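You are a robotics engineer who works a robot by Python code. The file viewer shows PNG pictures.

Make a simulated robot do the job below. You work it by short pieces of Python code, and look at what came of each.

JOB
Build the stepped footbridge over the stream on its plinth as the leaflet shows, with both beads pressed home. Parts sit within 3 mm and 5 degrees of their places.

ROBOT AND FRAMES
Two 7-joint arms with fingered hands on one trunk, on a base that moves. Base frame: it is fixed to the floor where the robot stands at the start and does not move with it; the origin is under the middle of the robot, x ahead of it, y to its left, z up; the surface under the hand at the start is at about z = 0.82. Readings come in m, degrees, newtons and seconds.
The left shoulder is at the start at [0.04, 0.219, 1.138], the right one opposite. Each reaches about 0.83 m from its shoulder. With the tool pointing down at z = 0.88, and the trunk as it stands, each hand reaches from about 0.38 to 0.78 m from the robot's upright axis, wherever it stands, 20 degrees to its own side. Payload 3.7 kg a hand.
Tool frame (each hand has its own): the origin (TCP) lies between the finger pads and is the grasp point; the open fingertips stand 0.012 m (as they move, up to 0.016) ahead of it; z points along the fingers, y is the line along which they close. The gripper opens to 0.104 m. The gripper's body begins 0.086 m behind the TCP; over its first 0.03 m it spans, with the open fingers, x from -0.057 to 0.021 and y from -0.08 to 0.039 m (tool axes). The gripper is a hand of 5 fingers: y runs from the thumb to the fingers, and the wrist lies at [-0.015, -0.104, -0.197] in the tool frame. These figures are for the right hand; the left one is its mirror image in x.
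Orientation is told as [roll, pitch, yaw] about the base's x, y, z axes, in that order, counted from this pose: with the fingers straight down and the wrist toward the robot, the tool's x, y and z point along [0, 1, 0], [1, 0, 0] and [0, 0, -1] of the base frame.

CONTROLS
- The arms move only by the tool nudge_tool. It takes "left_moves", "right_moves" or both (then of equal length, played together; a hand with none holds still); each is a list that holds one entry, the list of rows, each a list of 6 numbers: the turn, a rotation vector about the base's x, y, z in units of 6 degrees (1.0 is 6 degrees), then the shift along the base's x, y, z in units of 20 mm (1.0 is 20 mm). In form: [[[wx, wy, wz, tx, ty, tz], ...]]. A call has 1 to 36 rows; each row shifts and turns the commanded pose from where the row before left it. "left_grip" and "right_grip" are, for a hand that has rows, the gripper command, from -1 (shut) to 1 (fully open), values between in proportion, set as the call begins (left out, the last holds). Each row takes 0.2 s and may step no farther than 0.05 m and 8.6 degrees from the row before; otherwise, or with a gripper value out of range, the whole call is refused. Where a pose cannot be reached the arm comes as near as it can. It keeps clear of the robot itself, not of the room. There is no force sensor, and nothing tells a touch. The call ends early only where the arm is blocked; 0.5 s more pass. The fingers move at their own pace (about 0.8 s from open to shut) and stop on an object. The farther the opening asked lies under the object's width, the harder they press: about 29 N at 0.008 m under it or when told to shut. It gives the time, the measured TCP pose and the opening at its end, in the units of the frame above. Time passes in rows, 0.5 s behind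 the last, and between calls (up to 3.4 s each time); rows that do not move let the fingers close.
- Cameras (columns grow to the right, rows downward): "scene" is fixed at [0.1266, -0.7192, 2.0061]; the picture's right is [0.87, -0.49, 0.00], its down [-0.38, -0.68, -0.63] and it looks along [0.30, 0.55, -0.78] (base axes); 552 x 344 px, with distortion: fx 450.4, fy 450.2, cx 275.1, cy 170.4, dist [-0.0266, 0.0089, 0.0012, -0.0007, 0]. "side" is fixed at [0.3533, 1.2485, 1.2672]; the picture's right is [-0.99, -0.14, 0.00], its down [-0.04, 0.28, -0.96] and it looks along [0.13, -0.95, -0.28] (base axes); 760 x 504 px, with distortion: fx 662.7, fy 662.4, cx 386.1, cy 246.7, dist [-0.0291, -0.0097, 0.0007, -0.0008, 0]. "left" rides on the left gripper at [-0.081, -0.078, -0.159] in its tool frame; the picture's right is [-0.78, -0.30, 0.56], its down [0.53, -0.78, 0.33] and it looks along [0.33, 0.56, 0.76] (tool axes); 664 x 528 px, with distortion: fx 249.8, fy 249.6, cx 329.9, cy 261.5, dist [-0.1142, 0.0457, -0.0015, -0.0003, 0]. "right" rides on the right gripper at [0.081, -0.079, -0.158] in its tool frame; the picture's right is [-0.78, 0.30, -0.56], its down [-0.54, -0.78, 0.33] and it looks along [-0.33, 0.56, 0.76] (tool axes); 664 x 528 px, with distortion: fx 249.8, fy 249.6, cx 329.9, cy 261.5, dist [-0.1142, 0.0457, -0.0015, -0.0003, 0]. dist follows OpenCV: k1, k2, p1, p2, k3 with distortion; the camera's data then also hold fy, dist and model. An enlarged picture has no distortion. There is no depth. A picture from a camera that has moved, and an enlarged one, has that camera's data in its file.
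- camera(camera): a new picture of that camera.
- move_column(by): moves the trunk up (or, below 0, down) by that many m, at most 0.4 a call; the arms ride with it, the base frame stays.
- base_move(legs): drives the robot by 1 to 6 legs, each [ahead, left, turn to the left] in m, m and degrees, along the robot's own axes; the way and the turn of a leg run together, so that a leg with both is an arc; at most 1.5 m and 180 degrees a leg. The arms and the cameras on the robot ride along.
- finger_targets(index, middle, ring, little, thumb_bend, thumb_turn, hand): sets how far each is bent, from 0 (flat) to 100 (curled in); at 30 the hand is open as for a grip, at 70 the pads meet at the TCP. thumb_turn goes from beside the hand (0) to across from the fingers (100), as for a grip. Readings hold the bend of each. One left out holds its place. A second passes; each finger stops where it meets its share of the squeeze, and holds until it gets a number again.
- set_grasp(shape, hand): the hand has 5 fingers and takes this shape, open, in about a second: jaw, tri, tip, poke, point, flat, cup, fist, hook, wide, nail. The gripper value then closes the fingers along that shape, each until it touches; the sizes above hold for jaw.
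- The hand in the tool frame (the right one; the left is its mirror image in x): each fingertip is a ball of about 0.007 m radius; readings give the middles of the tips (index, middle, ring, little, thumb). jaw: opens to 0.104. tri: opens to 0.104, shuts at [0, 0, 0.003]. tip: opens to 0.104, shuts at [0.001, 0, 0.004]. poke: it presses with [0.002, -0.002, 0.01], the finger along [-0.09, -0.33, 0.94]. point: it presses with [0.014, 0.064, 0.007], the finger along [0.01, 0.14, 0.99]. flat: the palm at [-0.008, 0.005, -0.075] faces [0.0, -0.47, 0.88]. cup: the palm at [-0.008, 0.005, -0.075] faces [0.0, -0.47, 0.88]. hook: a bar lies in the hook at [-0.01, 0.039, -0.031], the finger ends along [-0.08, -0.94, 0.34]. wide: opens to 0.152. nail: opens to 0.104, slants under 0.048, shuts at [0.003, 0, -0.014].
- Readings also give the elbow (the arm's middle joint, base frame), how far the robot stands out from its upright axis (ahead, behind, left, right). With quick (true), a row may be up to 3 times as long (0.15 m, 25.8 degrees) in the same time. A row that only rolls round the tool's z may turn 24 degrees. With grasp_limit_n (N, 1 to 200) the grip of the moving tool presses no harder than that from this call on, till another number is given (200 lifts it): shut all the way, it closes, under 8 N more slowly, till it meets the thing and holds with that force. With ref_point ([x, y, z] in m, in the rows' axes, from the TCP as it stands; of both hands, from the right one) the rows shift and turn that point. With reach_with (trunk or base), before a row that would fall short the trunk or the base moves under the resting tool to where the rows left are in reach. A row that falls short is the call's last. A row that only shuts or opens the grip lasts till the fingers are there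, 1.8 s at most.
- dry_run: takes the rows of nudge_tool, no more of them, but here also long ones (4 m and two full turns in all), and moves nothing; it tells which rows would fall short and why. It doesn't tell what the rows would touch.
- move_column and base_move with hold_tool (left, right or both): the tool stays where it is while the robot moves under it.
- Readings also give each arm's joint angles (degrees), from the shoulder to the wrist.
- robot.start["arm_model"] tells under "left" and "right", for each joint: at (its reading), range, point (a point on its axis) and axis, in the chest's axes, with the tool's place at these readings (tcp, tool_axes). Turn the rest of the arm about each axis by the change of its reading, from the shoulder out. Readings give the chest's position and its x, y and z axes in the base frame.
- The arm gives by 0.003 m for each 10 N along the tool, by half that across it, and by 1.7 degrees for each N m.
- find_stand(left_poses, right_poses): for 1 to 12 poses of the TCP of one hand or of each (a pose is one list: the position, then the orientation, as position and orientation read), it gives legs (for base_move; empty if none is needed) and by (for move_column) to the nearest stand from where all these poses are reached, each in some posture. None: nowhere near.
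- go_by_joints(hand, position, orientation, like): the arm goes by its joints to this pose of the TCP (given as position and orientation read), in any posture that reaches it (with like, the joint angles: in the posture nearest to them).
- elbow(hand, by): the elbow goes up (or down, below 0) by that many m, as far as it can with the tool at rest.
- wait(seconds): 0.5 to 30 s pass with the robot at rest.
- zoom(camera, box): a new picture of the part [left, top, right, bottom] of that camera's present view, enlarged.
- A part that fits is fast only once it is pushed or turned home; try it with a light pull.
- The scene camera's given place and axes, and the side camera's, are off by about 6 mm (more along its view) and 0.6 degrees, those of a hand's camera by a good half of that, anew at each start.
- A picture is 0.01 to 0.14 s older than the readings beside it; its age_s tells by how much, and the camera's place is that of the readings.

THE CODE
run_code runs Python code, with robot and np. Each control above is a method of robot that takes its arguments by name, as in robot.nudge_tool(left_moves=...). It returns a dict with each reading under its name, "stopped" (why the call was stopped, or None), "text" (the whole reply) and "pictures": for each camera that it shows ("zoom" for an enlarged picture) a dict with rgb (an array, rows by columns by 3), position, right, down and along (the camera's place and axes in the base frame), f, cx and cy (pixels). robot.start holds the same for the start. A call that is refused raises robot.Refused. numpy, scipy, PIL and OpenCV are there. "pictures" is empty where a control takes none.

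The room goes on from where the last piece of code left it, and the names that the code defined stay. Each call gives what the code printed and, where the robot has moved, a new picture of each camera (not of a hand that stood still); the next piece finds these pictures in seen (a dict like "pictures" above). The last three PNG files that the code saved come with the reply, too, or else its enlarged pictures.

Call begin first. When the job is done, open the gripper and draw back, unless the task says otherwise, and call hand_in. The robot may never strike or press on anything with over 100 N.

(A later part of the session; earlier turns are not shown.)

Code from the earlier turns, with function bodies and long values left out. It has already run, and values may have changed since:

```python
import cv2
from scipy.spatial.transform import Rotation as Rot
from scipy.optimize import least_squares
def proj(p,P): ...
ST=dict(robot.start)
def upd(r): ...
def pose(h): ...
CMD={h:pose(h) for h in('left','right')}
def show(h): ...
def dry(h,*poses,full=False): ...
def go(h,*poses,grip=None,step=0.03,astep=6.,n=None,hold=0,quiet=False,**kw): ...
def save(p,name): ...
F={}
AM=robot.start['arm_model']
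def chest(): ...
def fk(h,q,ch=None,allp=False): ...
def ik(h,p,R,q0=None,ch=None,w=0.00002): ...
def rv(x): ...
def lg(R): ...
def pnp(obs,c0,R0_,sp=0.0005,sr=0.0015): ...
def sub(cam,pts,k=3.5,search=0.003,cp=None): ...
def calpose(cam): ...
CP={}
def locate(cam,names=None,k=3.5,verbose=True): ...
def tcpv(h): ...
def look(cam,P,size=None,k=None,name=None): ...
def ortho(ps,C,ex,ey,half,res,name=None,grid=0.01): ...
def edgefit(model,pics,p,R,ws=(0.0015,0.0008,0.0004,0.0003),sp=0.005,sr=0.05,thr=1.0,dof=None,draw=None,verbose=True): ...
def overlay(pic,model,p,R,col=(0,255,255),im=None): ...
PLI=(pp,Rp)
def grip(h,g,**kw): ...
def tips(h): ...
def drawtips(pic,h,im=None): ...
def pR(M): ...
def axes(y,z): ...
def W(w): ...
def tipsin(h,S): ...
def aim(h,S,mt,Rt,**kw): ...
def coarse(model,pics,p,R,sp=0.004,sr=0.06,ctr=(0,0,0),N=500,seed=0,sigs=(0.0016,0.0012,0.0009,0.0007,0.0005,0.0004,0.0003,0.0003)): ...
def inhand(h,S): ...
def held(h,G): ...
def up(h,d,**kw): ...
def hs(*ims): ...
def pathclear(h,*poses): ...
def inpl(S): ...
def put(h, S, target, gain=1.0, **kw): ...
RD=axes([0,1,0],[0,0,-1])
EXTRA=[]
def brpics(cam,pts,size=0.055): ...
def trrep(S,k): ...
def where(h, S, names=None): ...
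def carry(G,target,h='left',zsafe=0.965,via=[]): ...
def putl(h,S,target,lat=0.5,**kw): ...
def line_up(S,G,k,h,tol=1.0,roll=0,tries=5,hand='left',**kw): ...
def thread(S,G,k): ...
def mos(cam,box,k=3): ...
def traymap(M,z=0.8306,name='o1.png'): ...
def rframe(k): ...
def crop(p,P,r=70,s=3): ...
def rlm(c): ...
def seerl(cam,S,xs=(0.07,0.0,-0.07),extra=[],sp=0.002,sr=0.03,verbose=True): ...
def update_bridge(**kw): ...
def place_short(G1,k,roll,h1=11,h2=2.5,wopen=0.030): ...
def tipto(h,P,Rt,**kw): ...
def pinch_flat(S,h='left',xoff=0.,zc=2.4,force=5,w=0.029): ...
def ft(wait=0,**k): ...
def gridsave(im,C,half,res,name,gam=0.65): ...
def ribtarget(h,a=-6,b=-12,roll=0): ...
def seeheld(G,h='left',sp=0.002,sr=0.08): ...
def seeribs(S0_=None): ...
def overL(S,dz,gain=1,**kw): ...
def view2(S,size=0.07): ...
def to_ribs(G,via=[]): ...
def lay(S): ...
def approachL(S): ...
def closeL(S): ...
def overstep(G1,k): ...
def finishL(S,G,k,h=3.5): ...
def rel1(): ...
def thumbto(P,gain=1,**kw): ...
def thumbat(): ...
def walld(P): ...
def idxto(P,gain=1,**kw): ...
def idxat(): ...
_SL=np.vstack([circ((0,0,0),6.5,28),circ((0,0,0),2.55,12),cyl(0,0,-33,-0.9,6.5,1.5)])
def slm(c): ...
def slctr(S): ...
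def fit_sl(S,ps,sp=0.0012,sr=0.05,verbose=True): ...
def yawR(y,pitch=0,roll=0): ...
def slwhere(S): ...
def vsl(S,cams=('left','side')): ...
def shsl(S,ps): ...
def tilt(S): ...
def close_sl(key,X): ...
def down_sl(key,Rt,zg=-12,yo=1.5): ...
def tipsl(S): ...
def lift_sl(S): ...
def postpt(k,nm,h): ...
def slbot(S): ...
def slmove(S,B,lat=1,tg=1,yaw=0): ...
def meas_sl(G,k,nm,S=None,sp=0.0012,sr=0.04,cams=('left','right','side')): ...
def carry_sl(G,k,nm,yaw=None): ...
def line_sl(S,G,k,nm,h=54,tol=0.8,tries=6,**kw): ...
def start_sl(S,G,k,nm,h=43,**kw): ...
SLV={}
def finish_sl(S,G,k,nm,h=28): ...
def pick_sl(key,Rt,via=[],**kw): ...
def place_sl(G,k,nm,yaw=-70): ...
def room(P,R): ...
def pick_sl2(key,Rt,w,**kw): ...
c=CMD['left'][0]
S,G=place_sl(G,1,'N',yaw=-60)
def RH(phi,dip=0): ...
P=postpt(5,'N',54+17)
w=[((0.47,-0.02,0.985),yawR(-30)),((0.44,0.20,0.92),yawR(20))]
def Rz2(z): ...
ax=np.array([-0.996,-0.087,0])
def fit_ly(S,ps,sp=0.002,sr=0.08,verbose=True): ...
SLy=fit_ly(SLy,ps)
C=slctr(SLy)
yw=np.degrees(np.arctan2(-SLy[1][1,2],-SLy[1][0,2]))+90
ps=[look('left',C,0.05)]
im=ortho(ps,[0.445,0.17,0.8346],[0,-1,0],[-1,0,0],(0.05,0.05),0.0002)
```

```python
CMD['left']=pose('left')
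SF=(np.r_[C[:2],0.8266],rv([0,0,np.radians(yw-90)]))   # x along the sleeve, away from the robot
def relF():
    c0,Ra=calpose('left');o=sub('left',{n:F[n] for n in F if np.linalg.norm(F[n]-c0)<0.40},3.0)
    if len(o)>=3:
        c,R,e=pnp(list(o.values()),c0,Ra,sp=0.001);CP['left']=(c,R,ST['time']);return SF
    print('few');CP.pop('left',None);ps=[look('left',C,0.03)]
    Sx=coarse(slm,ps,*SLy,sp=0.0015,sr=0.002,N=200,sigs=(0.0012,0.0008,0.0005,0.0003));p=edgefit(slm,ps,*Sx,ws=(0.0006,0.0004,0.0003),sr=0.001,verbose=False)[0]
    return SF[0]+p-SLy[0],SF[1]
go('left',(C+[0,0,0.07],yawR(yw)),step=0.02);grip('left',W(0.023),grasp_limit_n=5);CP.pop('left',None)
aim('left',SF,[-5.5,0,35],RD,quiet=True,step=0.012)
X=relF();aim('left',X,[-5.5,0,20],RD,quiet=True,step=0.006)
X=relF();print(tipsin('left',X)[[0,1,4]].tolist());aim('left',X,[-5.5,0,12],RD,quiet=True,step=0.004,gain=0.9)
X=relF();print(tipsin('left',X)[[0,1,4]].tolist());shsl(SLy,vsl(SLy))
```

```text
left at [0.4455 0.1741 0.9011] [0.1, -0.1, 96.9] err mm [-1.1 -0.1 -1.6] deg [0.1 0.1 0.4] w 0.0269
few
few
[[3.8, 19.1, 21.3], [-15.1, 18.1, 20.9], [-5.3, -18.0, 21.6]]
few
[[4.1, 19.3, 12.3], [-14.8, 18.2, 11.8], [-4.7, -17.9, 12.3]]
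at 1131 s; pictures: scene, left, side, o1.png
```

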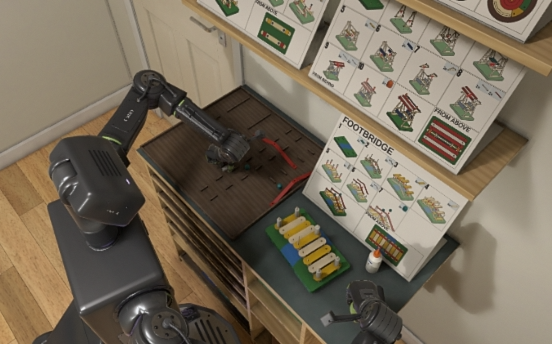

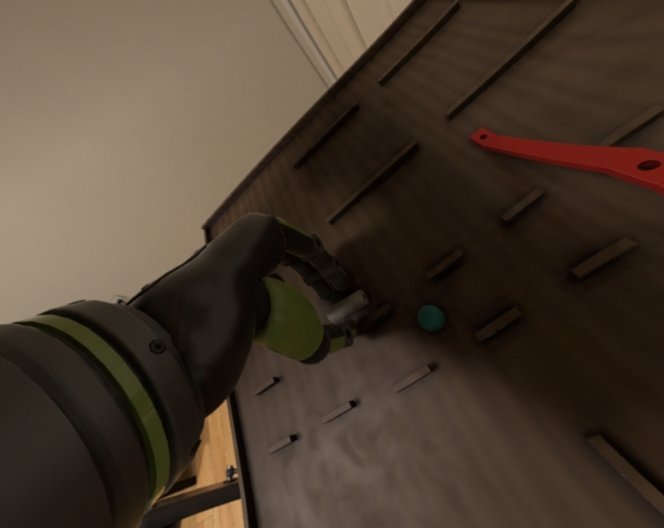

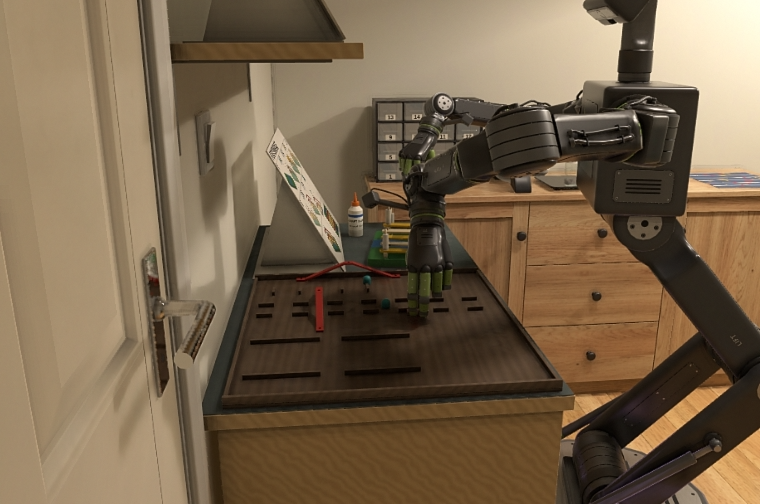

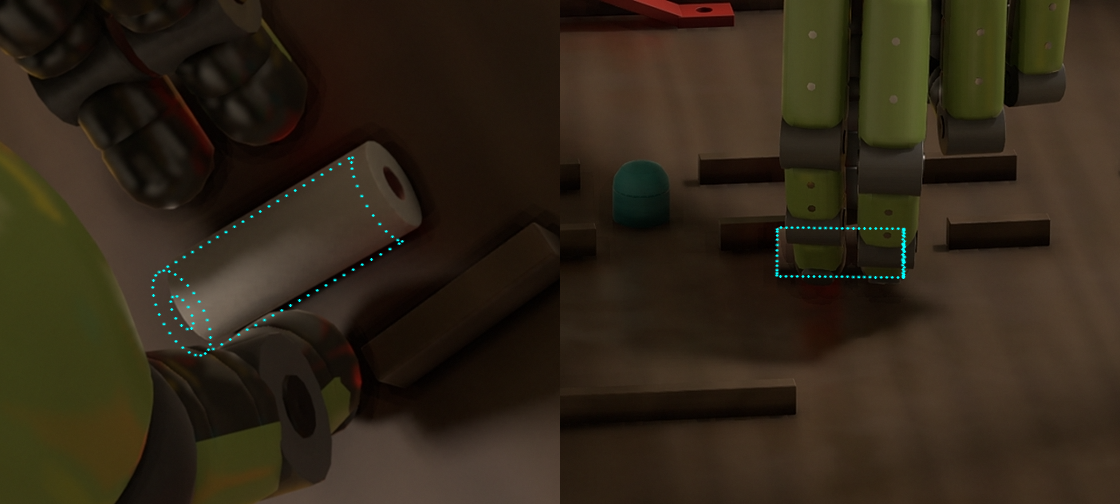

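```python
ax=-SLy[1][:,2];ax[2]=0;ax/=np.linalg.norm(ax);C[2]=0.8331;SLy=(C+0.017*ax,Rz2(ax))
def relF(draw=False):
    CP.pop('left',None);ps=[look('left',C,0.035)]
    Sx=coarse(slm,ps,*SLy,sp=0.002,sr=0.002,N=300,sigs=(0.0012,0.0008,0.0005,0.0003));p,R=edgefit(slm,ps,*Sx,ws=(0.0006,0.0004,0.0003),sr=0.001,verbose=draw)
    if draw: save(drawtips(ps[0],'left',overlay(ps[0],slm,p,R)),'o1.png')
    return SF[0]+p-SLy[0],SF[1]
X=relF(True);print((X[0]-SF[0])*1000,tipsin('left',X)[[0,1,4]].tolist())
```

```text
edgefit inl 83/97 med 0.069 mm d [ 0.    0.01 -0.07] [ 0.   -0.04  0.  ]
[ 2.2152  1.2806 -0.9716] [[5.1, 18.6, 14.0], [-13.8, 17.5, 13.5], [-3.7, -18.6, 14.0]]
at 1131 s; pictures: o1.png
```

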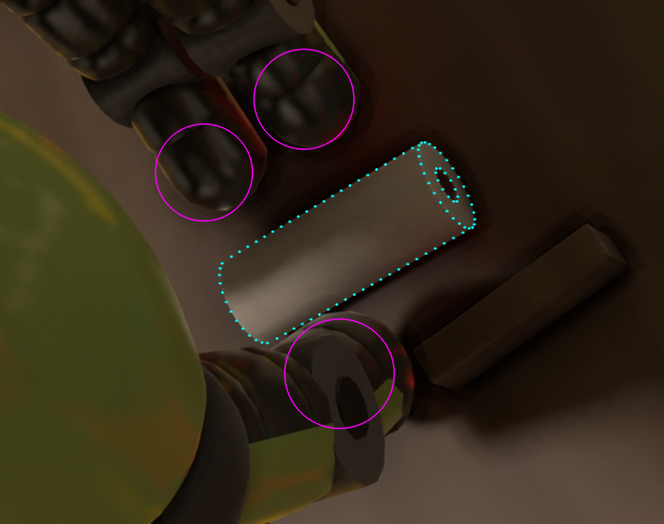

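```python
aim('left',X,[-4.8,0,7.2],RD,quiet=True,step=0.003,gain=0.95)
X=relF(True);print(tipsin('left',X)[[0,1,4]].tolist())
S=(SLy[0]+X[0]-SF[0],SLy[1])
def tipsly(S):
    p,R=tcpv('left');a=(p+tips('left')[[0,1,4]]@R.T-slctr(S));z=a@S[1][:,2];r=a-np.outer(z,S[1][:,2]);return (np.c_[z,r@R[:,1],r@R[:,2]]*1000).round(1).tolist()
for w_ in (0.016,0.012,0.008):
    grip('left',W(w_),grasp_limit_n=5);upd(robot.wait(seconds=0.8));ps=[look('left',slctr(S),0.035)];S=fit_ly(S,ps,sp=0.001,sr=0.03,verbose=False)
    print(w_,ST['left_gripper_width'],tipsly(S))
G=inhand('left',S)
up('left',0.005,step=0.003,quiet=True);upd(robot.wait(seconds=2))
S=held('left',G);ps=vsl(S);S=fit_ly(S,ps[:1],sp=0.0015,sr=0.04);shsl(S,ps);print(ST['left_gripper_width'],tipsly(S),slctr(S))
```

```text
edgefit inl 89/97 med 0.063 mm d [ 0.09 -0.08  0.06] [ 0.   -0.03 -0.01]
[[4.6, 19.6, 8.9], [-14.3, 18.7, 8.5], [-3.8, -18.7, 8.9]]
0.016 0.0138 [[5.9, 12.6, -2.4], [-12.5, 13.2, -1.4], [-4.5, -13.1, -3.1]]
0.012 0.0119 [[6.0, 12.8, -2.3], [-12.9, 11.8, -2.3], [-3.3, -13.5, -2.6]]
0.008 0.0117 [[4.0, 11.4, -2.1], [-11.3, 12.0, -2.9], [-4.0, -12.1, -4.1]]
edgefit inl 76/96 med 0.040 mm d [ 0.7  -0.79  1.69] [-0.09  0.68 -0.3 ]
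0.0098 [[5.6, 12.6, -1.5], [-12.6, 12.4, -1.4], [-5.7, -10.8, -2.1]] [0.4487 0.1758 0.8353]
at 1140 s; pictures: scene, left, side, o1.png
```

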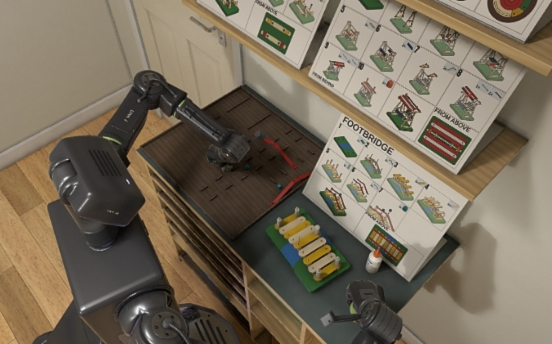

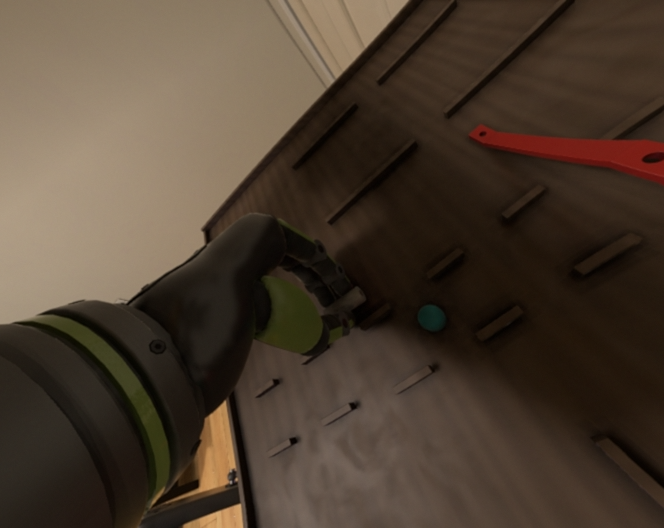

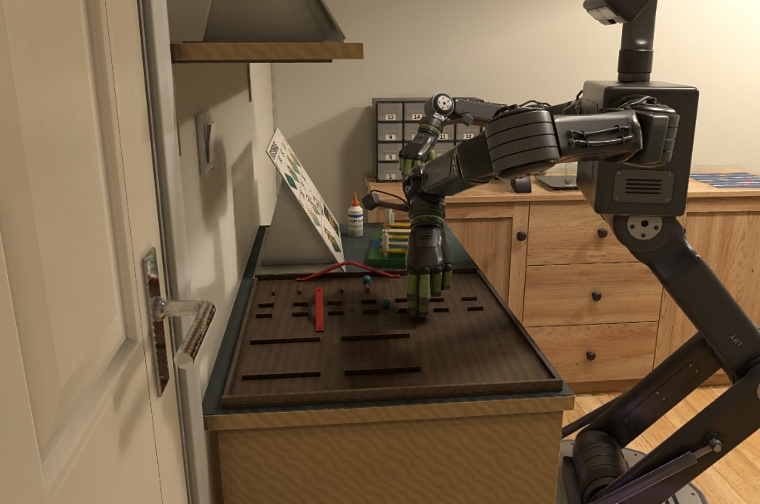

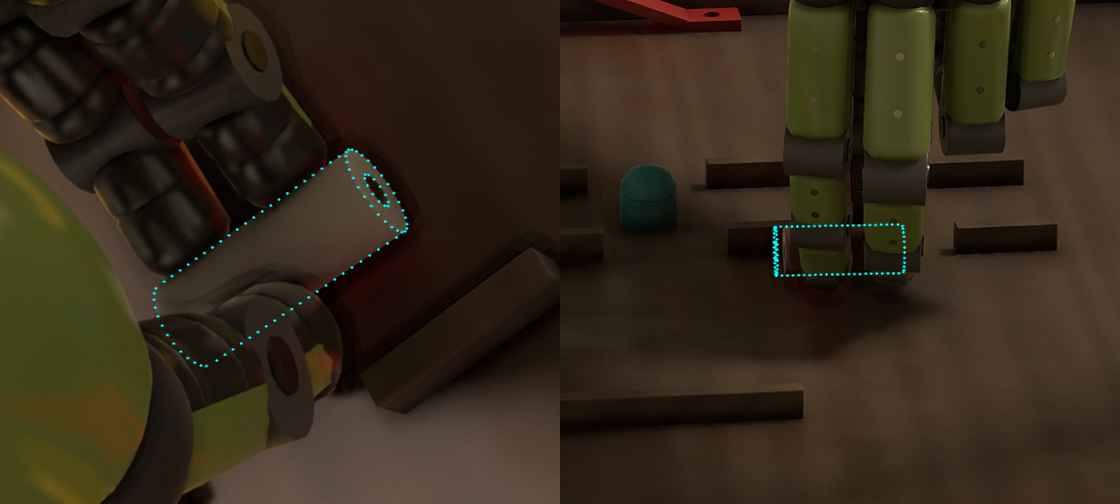

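```python
G=inhand('left',S)
up('left',0.010,step=0.004,quiet=True)
for i in range(3):
    upd(robot.wait(seconds=3));S=held('left',G);ps=vsl(S);S=fit_ly(S,ps[:1],sp=0.001,sr=0.03,verbose=False);G=inhand('left',S);print(ST['left_gripper_width'],tipsly(S),slctr(S))
shsl(S,ps)
```

```text
0.0103 [[5.6, 12.4, -1.8], [-12.6, 12.3, -1.6], [-4.2, -11.0, -3.4]] [0.4473 0.1764 0.8443]
0.0103 [[5.7, 12.1, -2.3], [-12.4, 12.0, -2.1], [-4.0, -11.3, -3.9]] [0.4471 0.1766 0.8438]
0.0103 [[5.7, 12.2, -2.0], [-12.5, 12.1, -1.9], [-4.1, -11.2, -3.6]] [0.4472 0.1765 0.844 ]
at 1150 s; pictures: scene, left, side, o1.png
```

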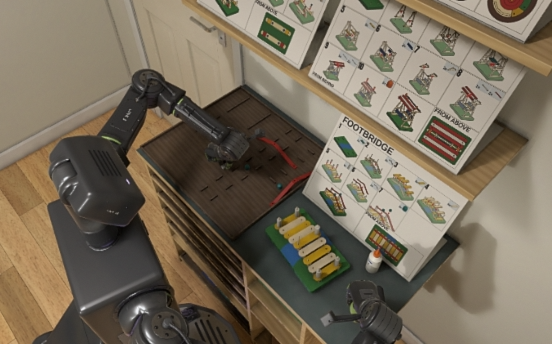

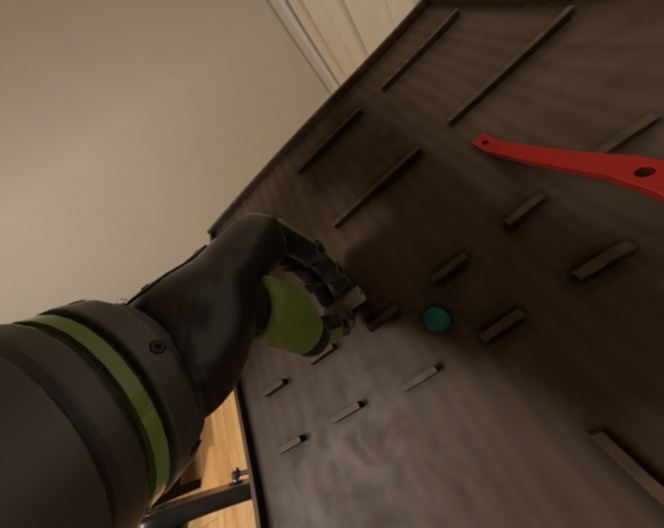

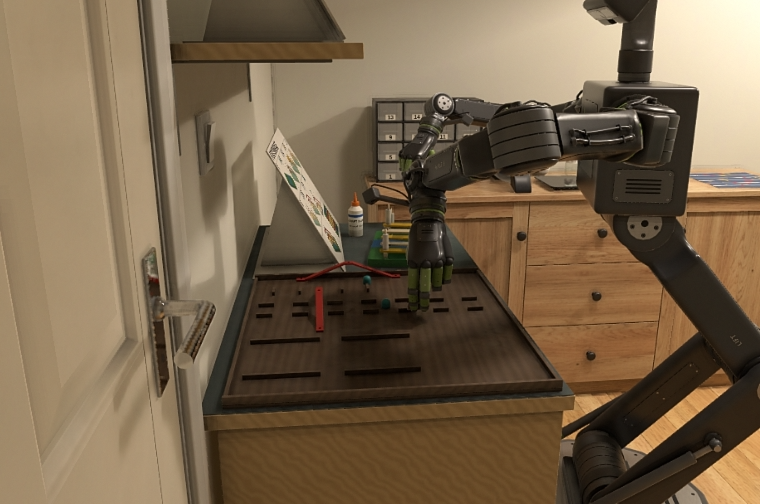

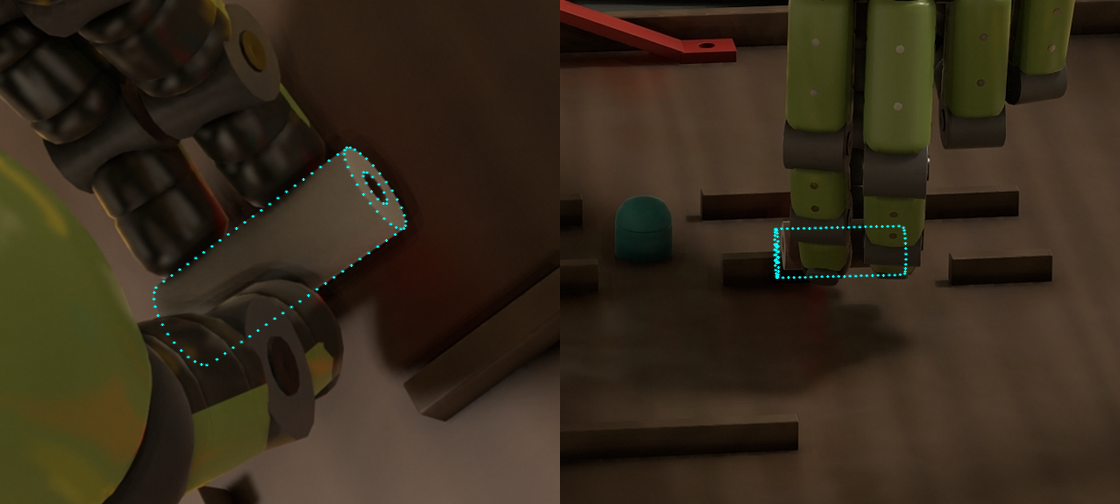

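```python
CMD['left']=pose('left');c=CMD['left'][0]
Rfull=RH(-47);R0=yawR(43)
def Rroll(f): return rv(f*lg(Rfull@R0.T))@R0
w=[(c+[0,0,0.06],CMD['left'][1]),((0.50,0.10,0.96),R0),((0.55,0.0,1.0),Rroll(0.5))]
w2=[((0.55,-0.06,1.015),Rroll(0.8)),((0.53,-0.13,1.015),Rfull),(postpt(5,'N',54+17+40),Rfull),(postpt(5,'N',40),Rfull)]
pathclear('left',*w,*w2);r=dry('left',*w,*w2)
if 'every row' in r['text']:
    go('left',*w,step=0.015,astep=3.5);show('left')
```

```text
left clear shelf 0.128 leaflet 0.142 lowest z 0.835
every row is in reach
left fingertips at the last pose, as now bent (base frame): [[0.498, -0.211, 0.937], [0.497, -0.211, 0.919], [0.439, -0.173, 0.903], [0.435, -0.17, 0.891], [0.479, -0.226, 0.929]]
left at [ 0.5504 -0.0012  1.0015] [-45.2, 0.1, 43.2] err mm [ 0.4 -1.2  1.5] deg [-21.   22.2  30.6] w 0.0103
left pos [ 0.5504 -0.0012  1.0015] ori [-45.2, 0.1, 43.2] w 0.0103 elbow [0.2726, 0.3122, 1.1714] J [99.4, 53.2, -103.4, 128.2, 34.1, -72.3, 147.0]
at 1157 s; pictures: scene, left, side
```

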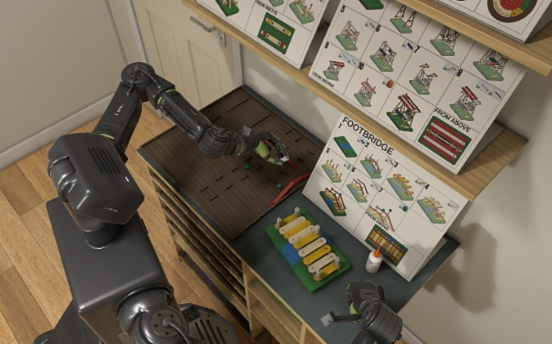

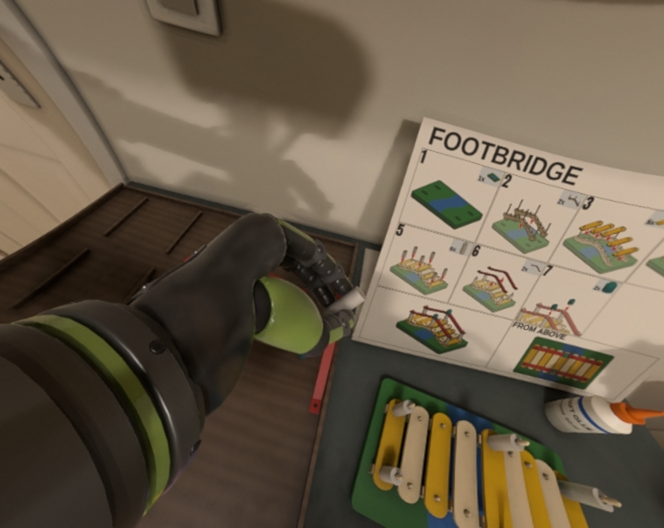

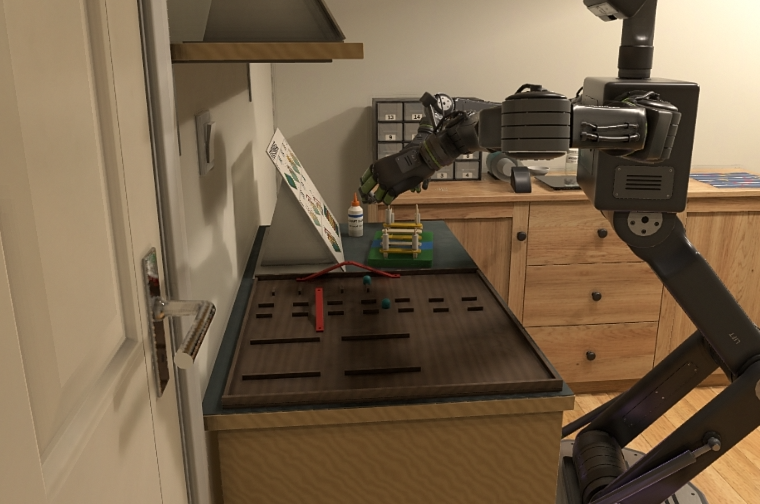

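```python
RY43=R0.copy();R0=np.array([[0,1,0],[1,0,0],[0,0,-1.]])
def Rroll(f): return rv(f*lg(Rfull@RY43.T))@RY43
print(np.degrees(lg(pose('left')[1]@CMD['left'][1].T)))
w2=[((0.55,-0.06,1.015),Rroll(0.8)),((0.53,-0.13,1.015),Rfull)]
go('left',*w2,step=0.012,astep=3);show('left')
S=held('left',G);ps=vsl(S,('left','right','side'));S=fit_sl(S,ps[:1],sp=0.0015,sr=0.05);shsl(S,ps);print(tilt(S),tipsly(S))
```

```text
[-0.2144 -0.0636  0.2002]
left at [ 0.5305 -0.1312  1.0167] [-89.8, -0.2, 42.9] err mm [ 0.5 -1.2  1.7] deg [ 0.3 -0.  -0.1] w 0.0103
left pos [ 0.5305 -0.1312  1.0167] ori [-89.8, -0.2, 42.9] w 0.0103 elbow [0.2825, 0.2305, 0.975] J [51.6, 34.8, -80.4, 126.3, -31.4, -76.7, 172.5]
edgefit inl 66/96 med 0.069 mm d [-0.44  0.5   0.27] [-0.19 -1.07  0.  ]
[5.  3.6] [[6.2, 12.0, -2.8], [-12.0, 12.4, -2.5], [-4.2, -11.1, -4.3]]
at 1161 s; pictures: scene, left, side, o1.png
```

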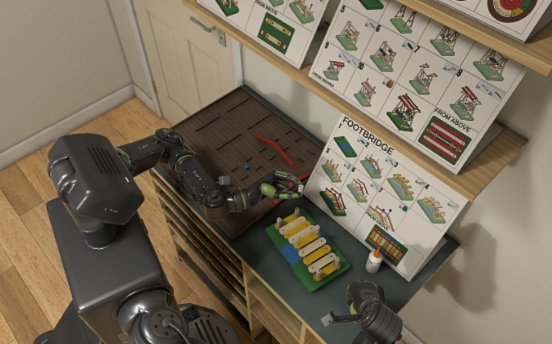

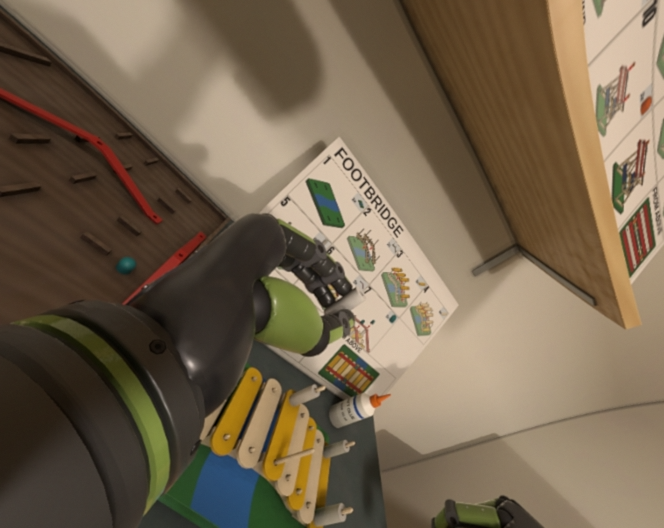

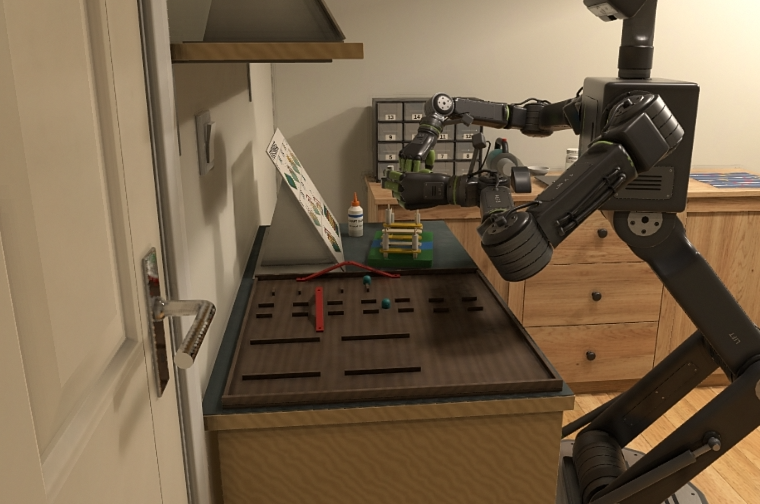

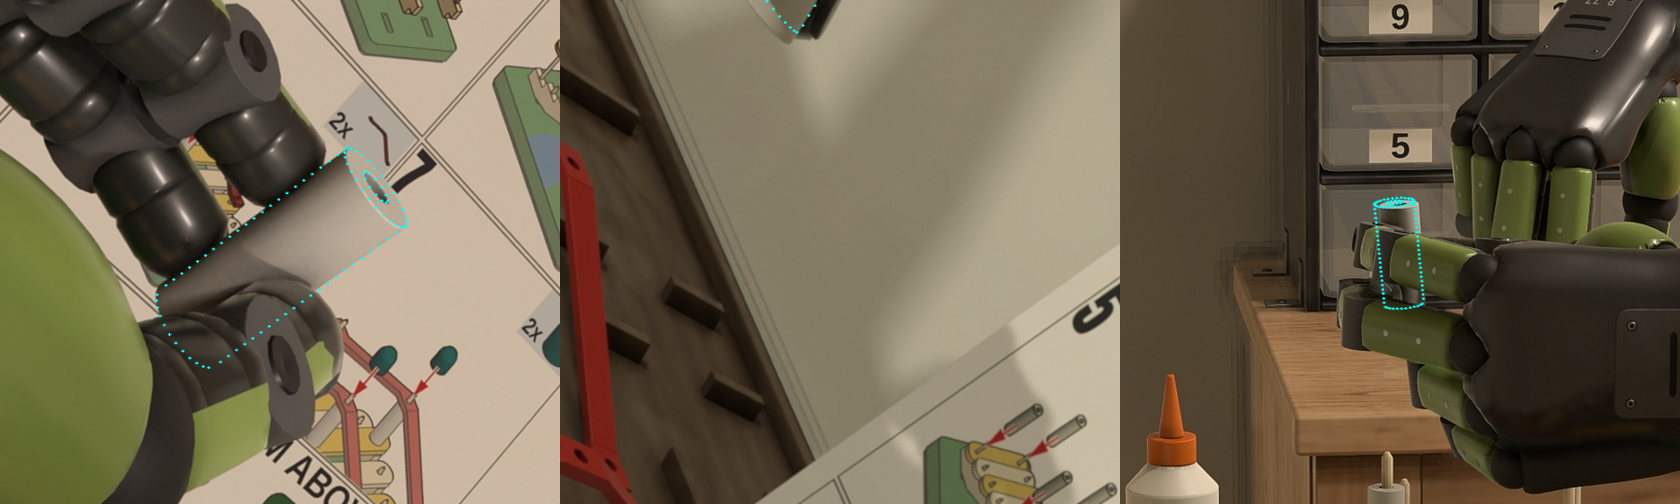

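```python
G=inhand('left',S)
q0=np.array(ST['left_joint angles']);print(fk('left',q0,allp=True))
rg=np.array(AM['left']['range'])
def ikhigh(p,R,q0):
    def f(q):
        a,A=fk('left',q);e=fk('left',q,allp=True)[-1];return np.r_[a-p,0.2*Rot.from_matrix(A@R.T).as_rotvec(),0.0004*(q[6]-171)]
    s=least_squares(f,np.clip(q0,rg[:,0]+0.6,rg[:,1]-0.6),bounds=(rg[:,0]+0.5,rg[:,1]-0.5),x_scale=50);return s.x.round(1),np.linalg.norm(s.fun[:6])*1000
for dy in (0,-10,10):
  for h in (70,32):
    tg=pR(slmove(S,postpt(5,'N',h),yaw=dy)@np.linalg.inv(G));q,e=ikhigh(*tg,q0);print(dy,h,q,round(e,1),np.array(fk('left',q,allp=True)[-1]).round(3)[3])
```

```text
(array([ 0.5274, -0.1325,  1.0191]), array([[ 0.0025,  0.7318,  0.6815],
       [ 0.0035,  0.6815, -0.7318],
       [-1.    ,  0.0042, -0.0009]]), array([[ 0.0677, -0.0025,  1.144 ],
       [ 0.0677,  0.066 ,  1.1442],
       [ 0.1289,  0.1204,  1.0957],
       [ 0.2828,  0.2312,  0.9784],
       [ 0.305 ,  0.1379,  0.9792],
       [ 0.3166, -0.0593,  1.0038],
       [ 0.3707, -0.0688,  1.004 ]]))
0 70 [ 45.5  20.3 -90.2 117.3 -48.2 -84.5 171. ] 0.0 [0.285 0.158 0.931]
0 32 [ 33.7  20.  -83.  111.9 -57.  -75.1 171. ] 0.0 [0.239 0.156 0.892]
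-10 70 [ 41.2  26.9 -83.2 119.2 -48.  -66.6 171. ] 0.0 [0.262 0.192 0.926]
-10 32 [ 29.1  25.2 -74.9 113.7 -56.5 -57.1 171. ] 0.0 [0.216 0.184 0.889]
10 70 [  48.9   12.8  -94.8  113.3  -47.3 -100.3  171. ] 0.0 [0.303 0.117 0.937]
10 32 [ 37.9  13.3 -89.  107.9 -56.2 -91.5 171. ] 0.0 [0.261 0.12  0.897]
at 1161 s; pictures: none, as the robot has not moved
```

```python
cp0,cR0=chest()
def ikh(p,R,q0,ch,j7=169):
    def f(q):
        a,A=fk('left',q,ch);return np.r_[a-p,0.2*Rot.from_matrix(A@R.T).as_rotvec(),0.0004*(q[6]-j7)]
    s=least_squares(f,np.clip(q0,rg[:,0]+0.6,rg[:,1]-0.6),bounds=(rg[:,0]+0.5,rg[:,1]-0.5),x_scale=50);return s.x.round(1),np.linalg.norm(s.fun[:6])*1000
for off in ([0,0,0.09],[0,0,-0.08],[-0.1,0,0],[-0.1,0,0.09],[0,0.12,0],[0,0.12,0.09],[-0.08,0.12,0.09],[0,-0.1,0.09],[-0.1,-0.1,0]):
    ch=(cp0+off,cR0)
    for dy in (0,15):
        tg=pR(slmove(S,postpt(5,'N',34),yaw=dy)@np.linalg.inv(G));q,e=ikh(*tg,q0,ch);el=fk('left',q,ch,allp=True)[-1][3]
        print(off,dy,q,round(e,1),el.round(3),'edge dist',round((0.31-0.255*el[1]-el[0])*0.97,3))
```

```text
[0, 0, 0.09] 0 [ -4.4   2.3 -43.1  98.5 -90.  -32.6 171.5] 7.6 [0.058 0.066 0.916] edge dist 0.228
[0, 0, 0.09] 15 [  1.6  -0.7 -54.5  92.1 -90.  -59.1 171.5] 8.1 [0.088 0.046 0.918] edge dist 0.204
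[0, 0, -0.08] 0 [ 54.1  19.7 -91.7 122.6 -40.4 -90.6 169. ] 0.0 [0.315 0.154 0.885] edge dist -0.043
[0, 0, -0.08] 15 [  58.     7.9  -96.5  115.6  -39.6 -112.6  169. ] 0.0 [0.335 0.09  0.894] edge dist -0.047
[-0.1, 0, 0] 0 [ 31.5  13.8 -64.4  96.4 -55.4 -54.3 169. ] 0.0 [0.138 0.125 0.883] edge dist 0.136
[-0.1, 0, 0] 15 [ 33.9   5.6 -69.7  90.6 -58.6 -74.8 169. ] 0.0 [0.151 0.079 0.885] edge dist 0.135
[-0.1, 0, 0.09] 0 [  6.6  -6.7 -30.8  83.7 -90.  -20.8 171.5] 9.8 [0.021 0.019 0.924] edge dist 0.276
[-0.1, 0, 0.09] 15 [  9.9  -9.3 -40.3  78.9 -90.  -45.4 171.5] 13.2 [0.036 0.003 0.93 ] edge dist 0.265
[0, 0.12, 0] 0 [ 34.7  -1.8 -84.   92.8 -58.2 -77.  169. ] 0.0 [0.25  0.157 0.885] edge dist 0.02
[0, 0.12, 0] 15 [ 33.6 -12.3 -84.9  81.8 -61.9 -92.3 169. ] 0.0 [0.238 0.099 0.89 ] edge dist 0.045
[0, 0.12, 0.09] 0 [  6.2 -10.2 -56.5  80.8 -90.  -46.4 171.5] 12.3 [0.112 0.114 0.928] edge dist 0.164
[0, 0.12, 0.09] 15 [  9.5 -17.2 -62.2  71.5 -90.  -67.3 171.5] 17.9 [0.126 0.076 0.942] edge dist 0.16
[-0.08, 0.12, 0.09] 0 [ 13.4 -16.1 -45.   70.3 -90.  -36.2 171.5] 18.4 [0.071 0.085 0.945] edge dist 0.211
[-0.08, 0.12, 0.09] 15 [ 16.3 -21.9 -50.2  62.3 -90.  -56.7 171.5] 26.1 [0.081 0.054 0.961] edge dist 0.209
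[0, -0.1, 0.09] 0 [-15.5   3.1 -22.1 108.1 -90.  -11.6 171.5] 8.8 [ 0.001 -0.024  0.924] edge dist 0.306
[0, -0.1, 0.09] 15 [ -9.3   7.  -38.8 105.1 -90.  -44.  171.5] 9.0 [ 0.032 -0.007  0.919] edge dist 0.271
[-0.1, -0.1, 0] 0 [ 23.4  27.  -52.9 105.7 -53.5 -44.1 169. ] 0.0 [0.094 0.096 0.883] edge dist 0.186
[-0.1, -0.1, 0] 15 [ 28.5  21.1 -62.7 103.5 -56.5 -68.3 169. ] 0.0 [0.12  0.064 0.883] edge dist 0.168
at 1161 s; pictures: none, as the robot has not moved
```

```python
r=upd(robot.base_move(legs=[[-0.09,0,0]],hold_tool='both'));print(r['stopped'],ST['robot x, y, heading'],ST['chest position']);show('left');show('right')
CMD['left']=pose('left');CMD['right']=pose('right');CP.clear()
S=held('left',G);ps=vsl(S,('left','side'));S=fit_sl(S,ps[:1],sp=0.001,sr=0.03);shsl(S,ps);print(tilt(S),tipsly(S));G=inhand('left',S)
w=[pR(slmove(S,postpt(5,'N',h))@np.linalg.inv(G)) for h in (115,75,30)];dry('left',*w)
```

```text
None [-0.0611, -0.1497, 0.0] [-0.0589, -0.1522, 1.1422]
left pos [ 0.5309 -0.1313  1.0163] ori [-89.8, -0.2, 42.9] w 0.0103 elbow [0.2095, 0.2158, 0.9763] J [53.3, 30.7, -72.7, 109.2, -26.8, -61.8, 172.2]
right pos [ 0.4999 -0.4549  0.9284] ori [0.1, 0.4, 60.4] w 0.026 elbow [0.1779, -0.6097, 1.0741] J [68.3, 52.0, -55.7, 73.5, 98.0, -75.4, -45.5]
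edgefit inl 61/96 med 0.076 mm d [-0.15  0.42  0.21] [-0.07 -1.27  0.  ]
[5.3 3.5] [[6.3, 11.8, -3.1], [-11.9, 12.3, -2.7], [-4.2, -11.2, -4.5]]
every row is in reach
left fingertips at the last pose, as now bent (base frame): [[0.491, -0.206, 0.94], [0.492, -0.205, 0.922], [0.436, -0.165, 0.903], [0.433, -0.161, 0.891], [0.473, -0.22, 0.929]]
at 1164 s; pictures: scene, side, o1.png
```

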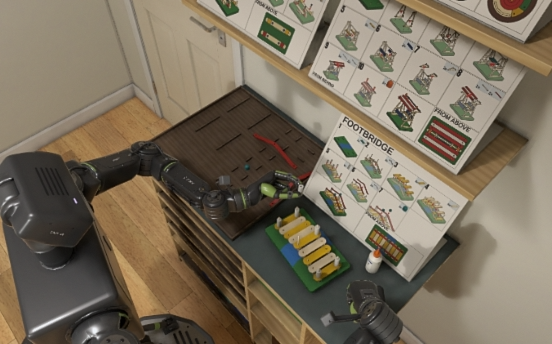

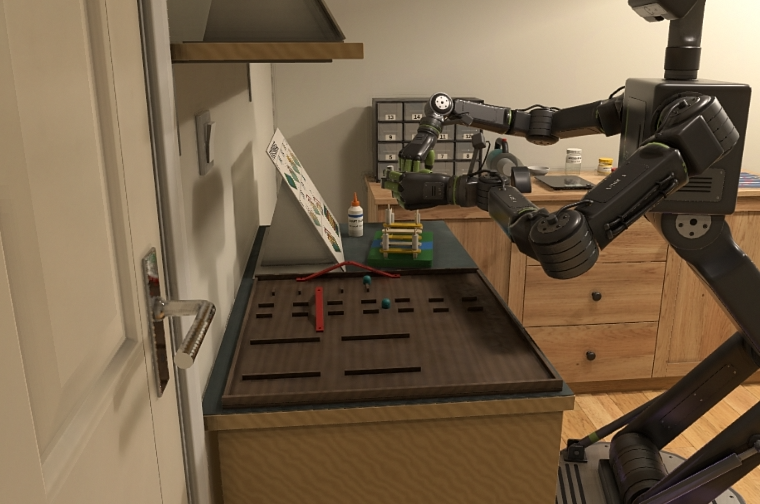

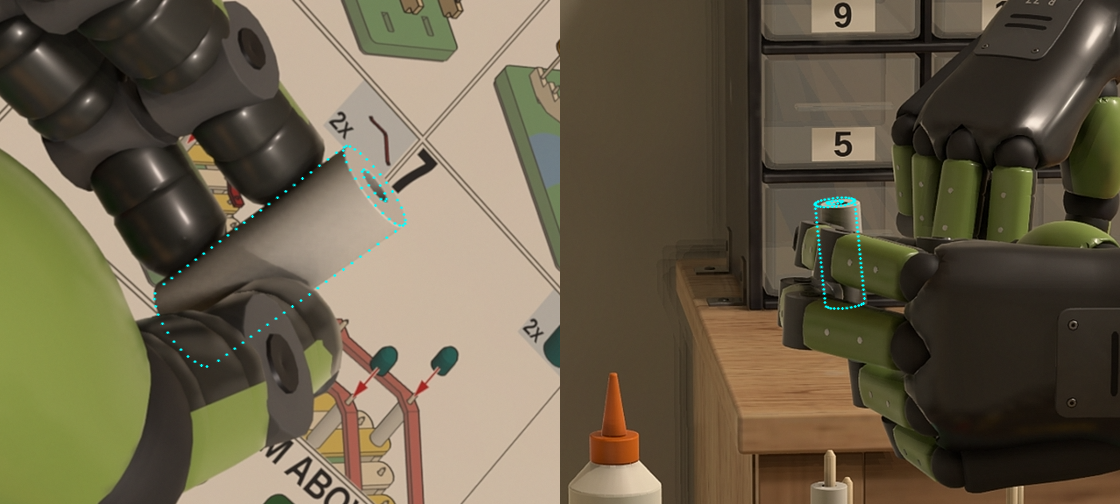

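```python
go('left',w[0],step=0.012,astep=2);go('left',w[1],step=0.008);show('left')
VERB=True
S,G,o=meas_sl(G,5,'N',sp=0.0015,sr=0.03)
VERB=False
```

```text
left at [ 0.4788 -0.2103  1.0143] [-91.2, -6.3, 43.0] err mm [-2.7 -0.4 -0.2] deg [-0.3 -0.1  0. ] w 0.0103
left at [ 0.4813 -0.207   0.9745] [-91.0, -6.2, 43.0] err mm [-0.2  2.9  0. ] deg [-0.3  0.1  0. ] w 0.0103
left pos [ 0.4813 -0.207   0.9745] ori [-91.0, -6.2, 43.0] w 0.0103 elbow [0.1468, 0.126, 0.878] J [30.5, 13.2, -60.5, 104.9, -50.1, -56.4, 158.6]
edgefit inl 545/2955 med 0.164 mm d [ 0.87 -0.16 -0.42] [ 0.01 -0.27 -0.26]
edgefit inl 1391/3323 med 0.118 mm d [ 0.21  0.35 -0.22] [ 0.06 -0.13  0.05]
edgefit inl 128/288 med 0.113 mm d [-0.02  0.   -0.01] [ 0.54 -0.51  0.  ]
bottom vs post [-0.84 -0.06 77.16] tilt [-1.6 -0.4]
at 1167 s; pictures: scene, left, side, o1.png
```

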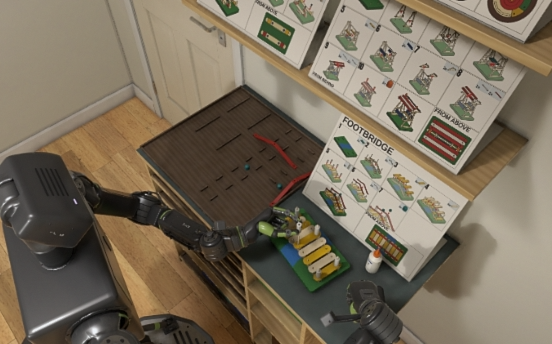

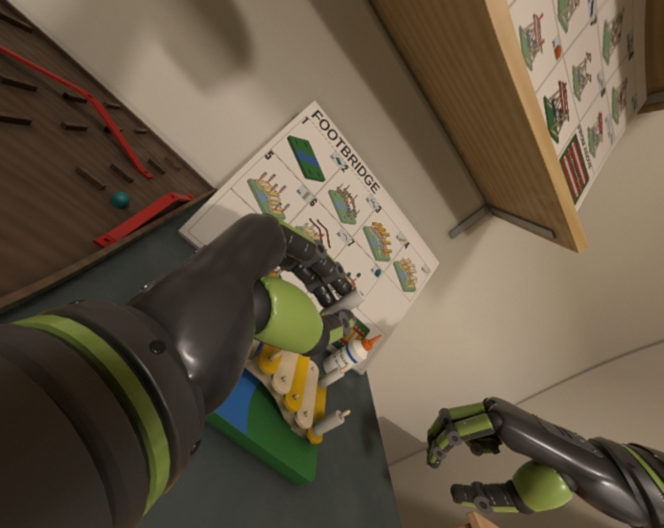

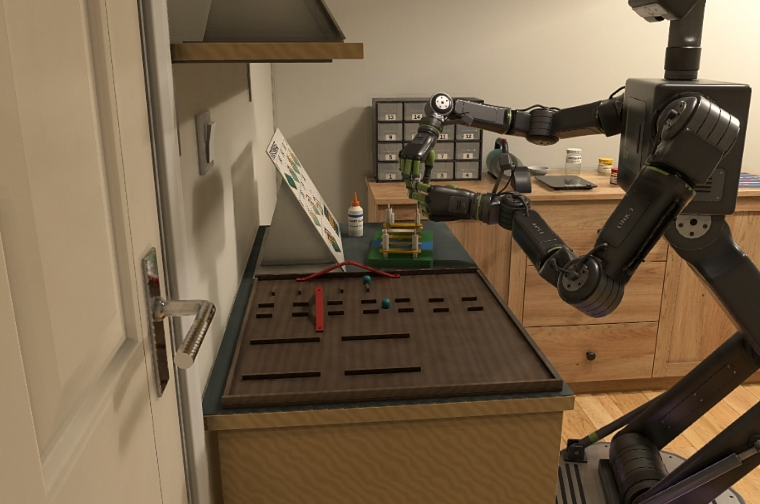

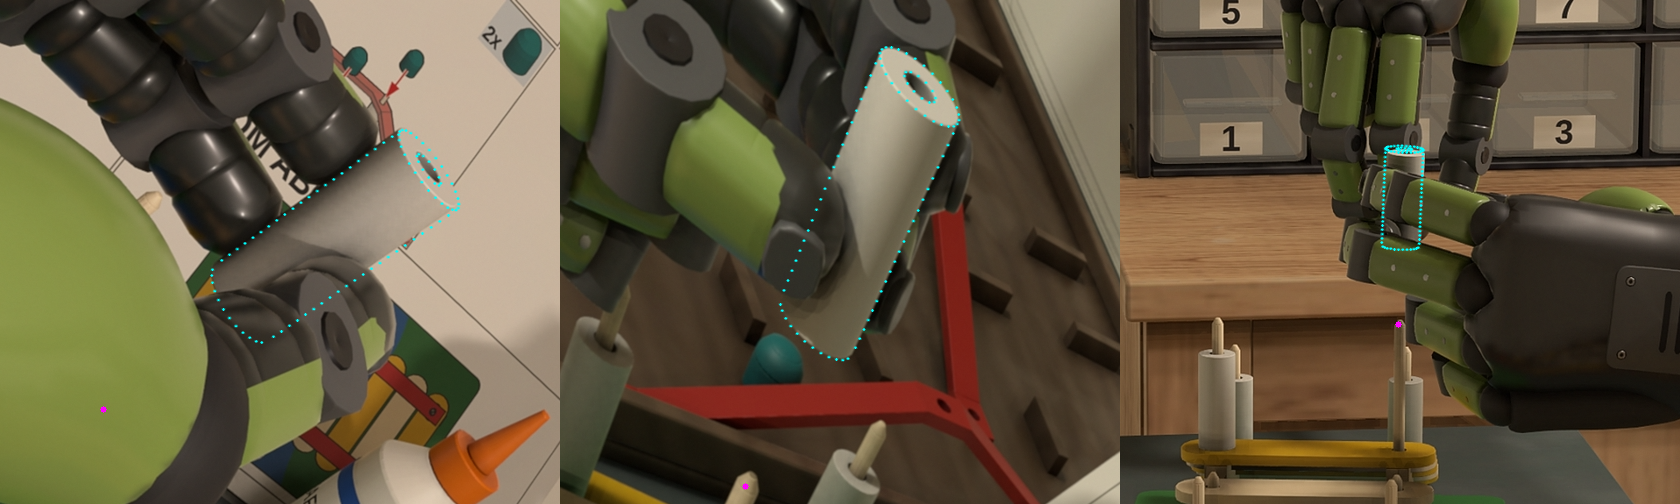

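```python
for key_,S_ in SLV.items(): EXTRA.append((_SL,inpl(S_)))
def meas_h(G,cams=('left','right','side'),S=None,draw=True):
    S=S or held('left',G);ps=[]
    for c_ in cams:
        if c_=='side': ps.append(look(c_,slbot(S),k=6.5))
        else:
            brpics(c_,[(75,-25,25),(20,-40,10)] if c_=='left' else [(30,0,40),(80,-10,25)]);ps.append(look(c_,slctr(S)-[0,0,0.006],0.036))
    S=fit_sl(S,ps,sp=0.001,sr=0.03);b=slbot(S);hb=(b[2]-postpt(5,'N',0)[2])*1000;o=np.r_[(PLI[1].T@(b-postpt(5,'N',min(hb,49))))[:2]*1000,hb]
    print(cams,'bottom vs post',o.round(2),'tilt',tilt(S));ims=[]
    for q in ps:
        im=overlay(q,slm,*S);u=proj(q,postpt(5,'N',50.5));cv2.circle(im,(int(u[0]),int(u[1])),3,(255,0,255),-1);ims.append(im[:504,(im.shape[1]-560)//2:][:,:560])
    if draw: save(hs(*ims),'o1.png')
    return S,inhand('left',S),o
put('left',S,slmove(S,postpt(5,'N',56),lat=0.7,tg=0.7),step=0.005,astep=2)
VERB=True
meas_h(G,('right','side'),draw=False);S,G,o=meas_h(G);VERB=False;show('left')
```

```text
left at [ 0.4816 -0.2094  0.953 ] [-90.7, -5.5, 43.1] err mm [-0.3  1.  -0.4] deg [-0.2 -0.3  0.2] w 0.0103
edgefit inl 1414/3120 med 0.111 mm d [ 0.19  0.49 -0.25] [ 0.16 -0.13  0.12]
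edgefit inl 97/192 med 0.085 mm d [ 0.15  0.37 -0.18] [ 0.15 -0.18  0.  ]
('right', 'side') bottom vs post [-1.01  0.33 54.31] tilt [-0.9 -0.4]
edgefit inl 704/2626 med 0.154 mm d [-1.03  0.85  1.19] [ 0.44 -0.27  0.23]
edgefit inl 1437/3120 med 0.113 mm d [ 0.2   0.51 -0.26] [ 0.16 -0.13  0.12]
edgefit inl 129/288 med 0.099 mm d [0.04 0.   0.04] [ 1.37 -0.69  0.  ]
('left', 'right', 'side') bottom vs post [-1.22  0.46 54.14] tilt [-0.9 -0.2]
left pos [ 0.4816 -0.2094  0.953 ] ori [-90.7, -5.5, 43.1] w 0.0103 elbow [0.1353, 0.1215, 0.8699] J [28.7, 12.9, -60.6, 102.4, -52.6, -54.8, 161.3]
at 1169 s; pictures: scene, left, side, o1.png
```

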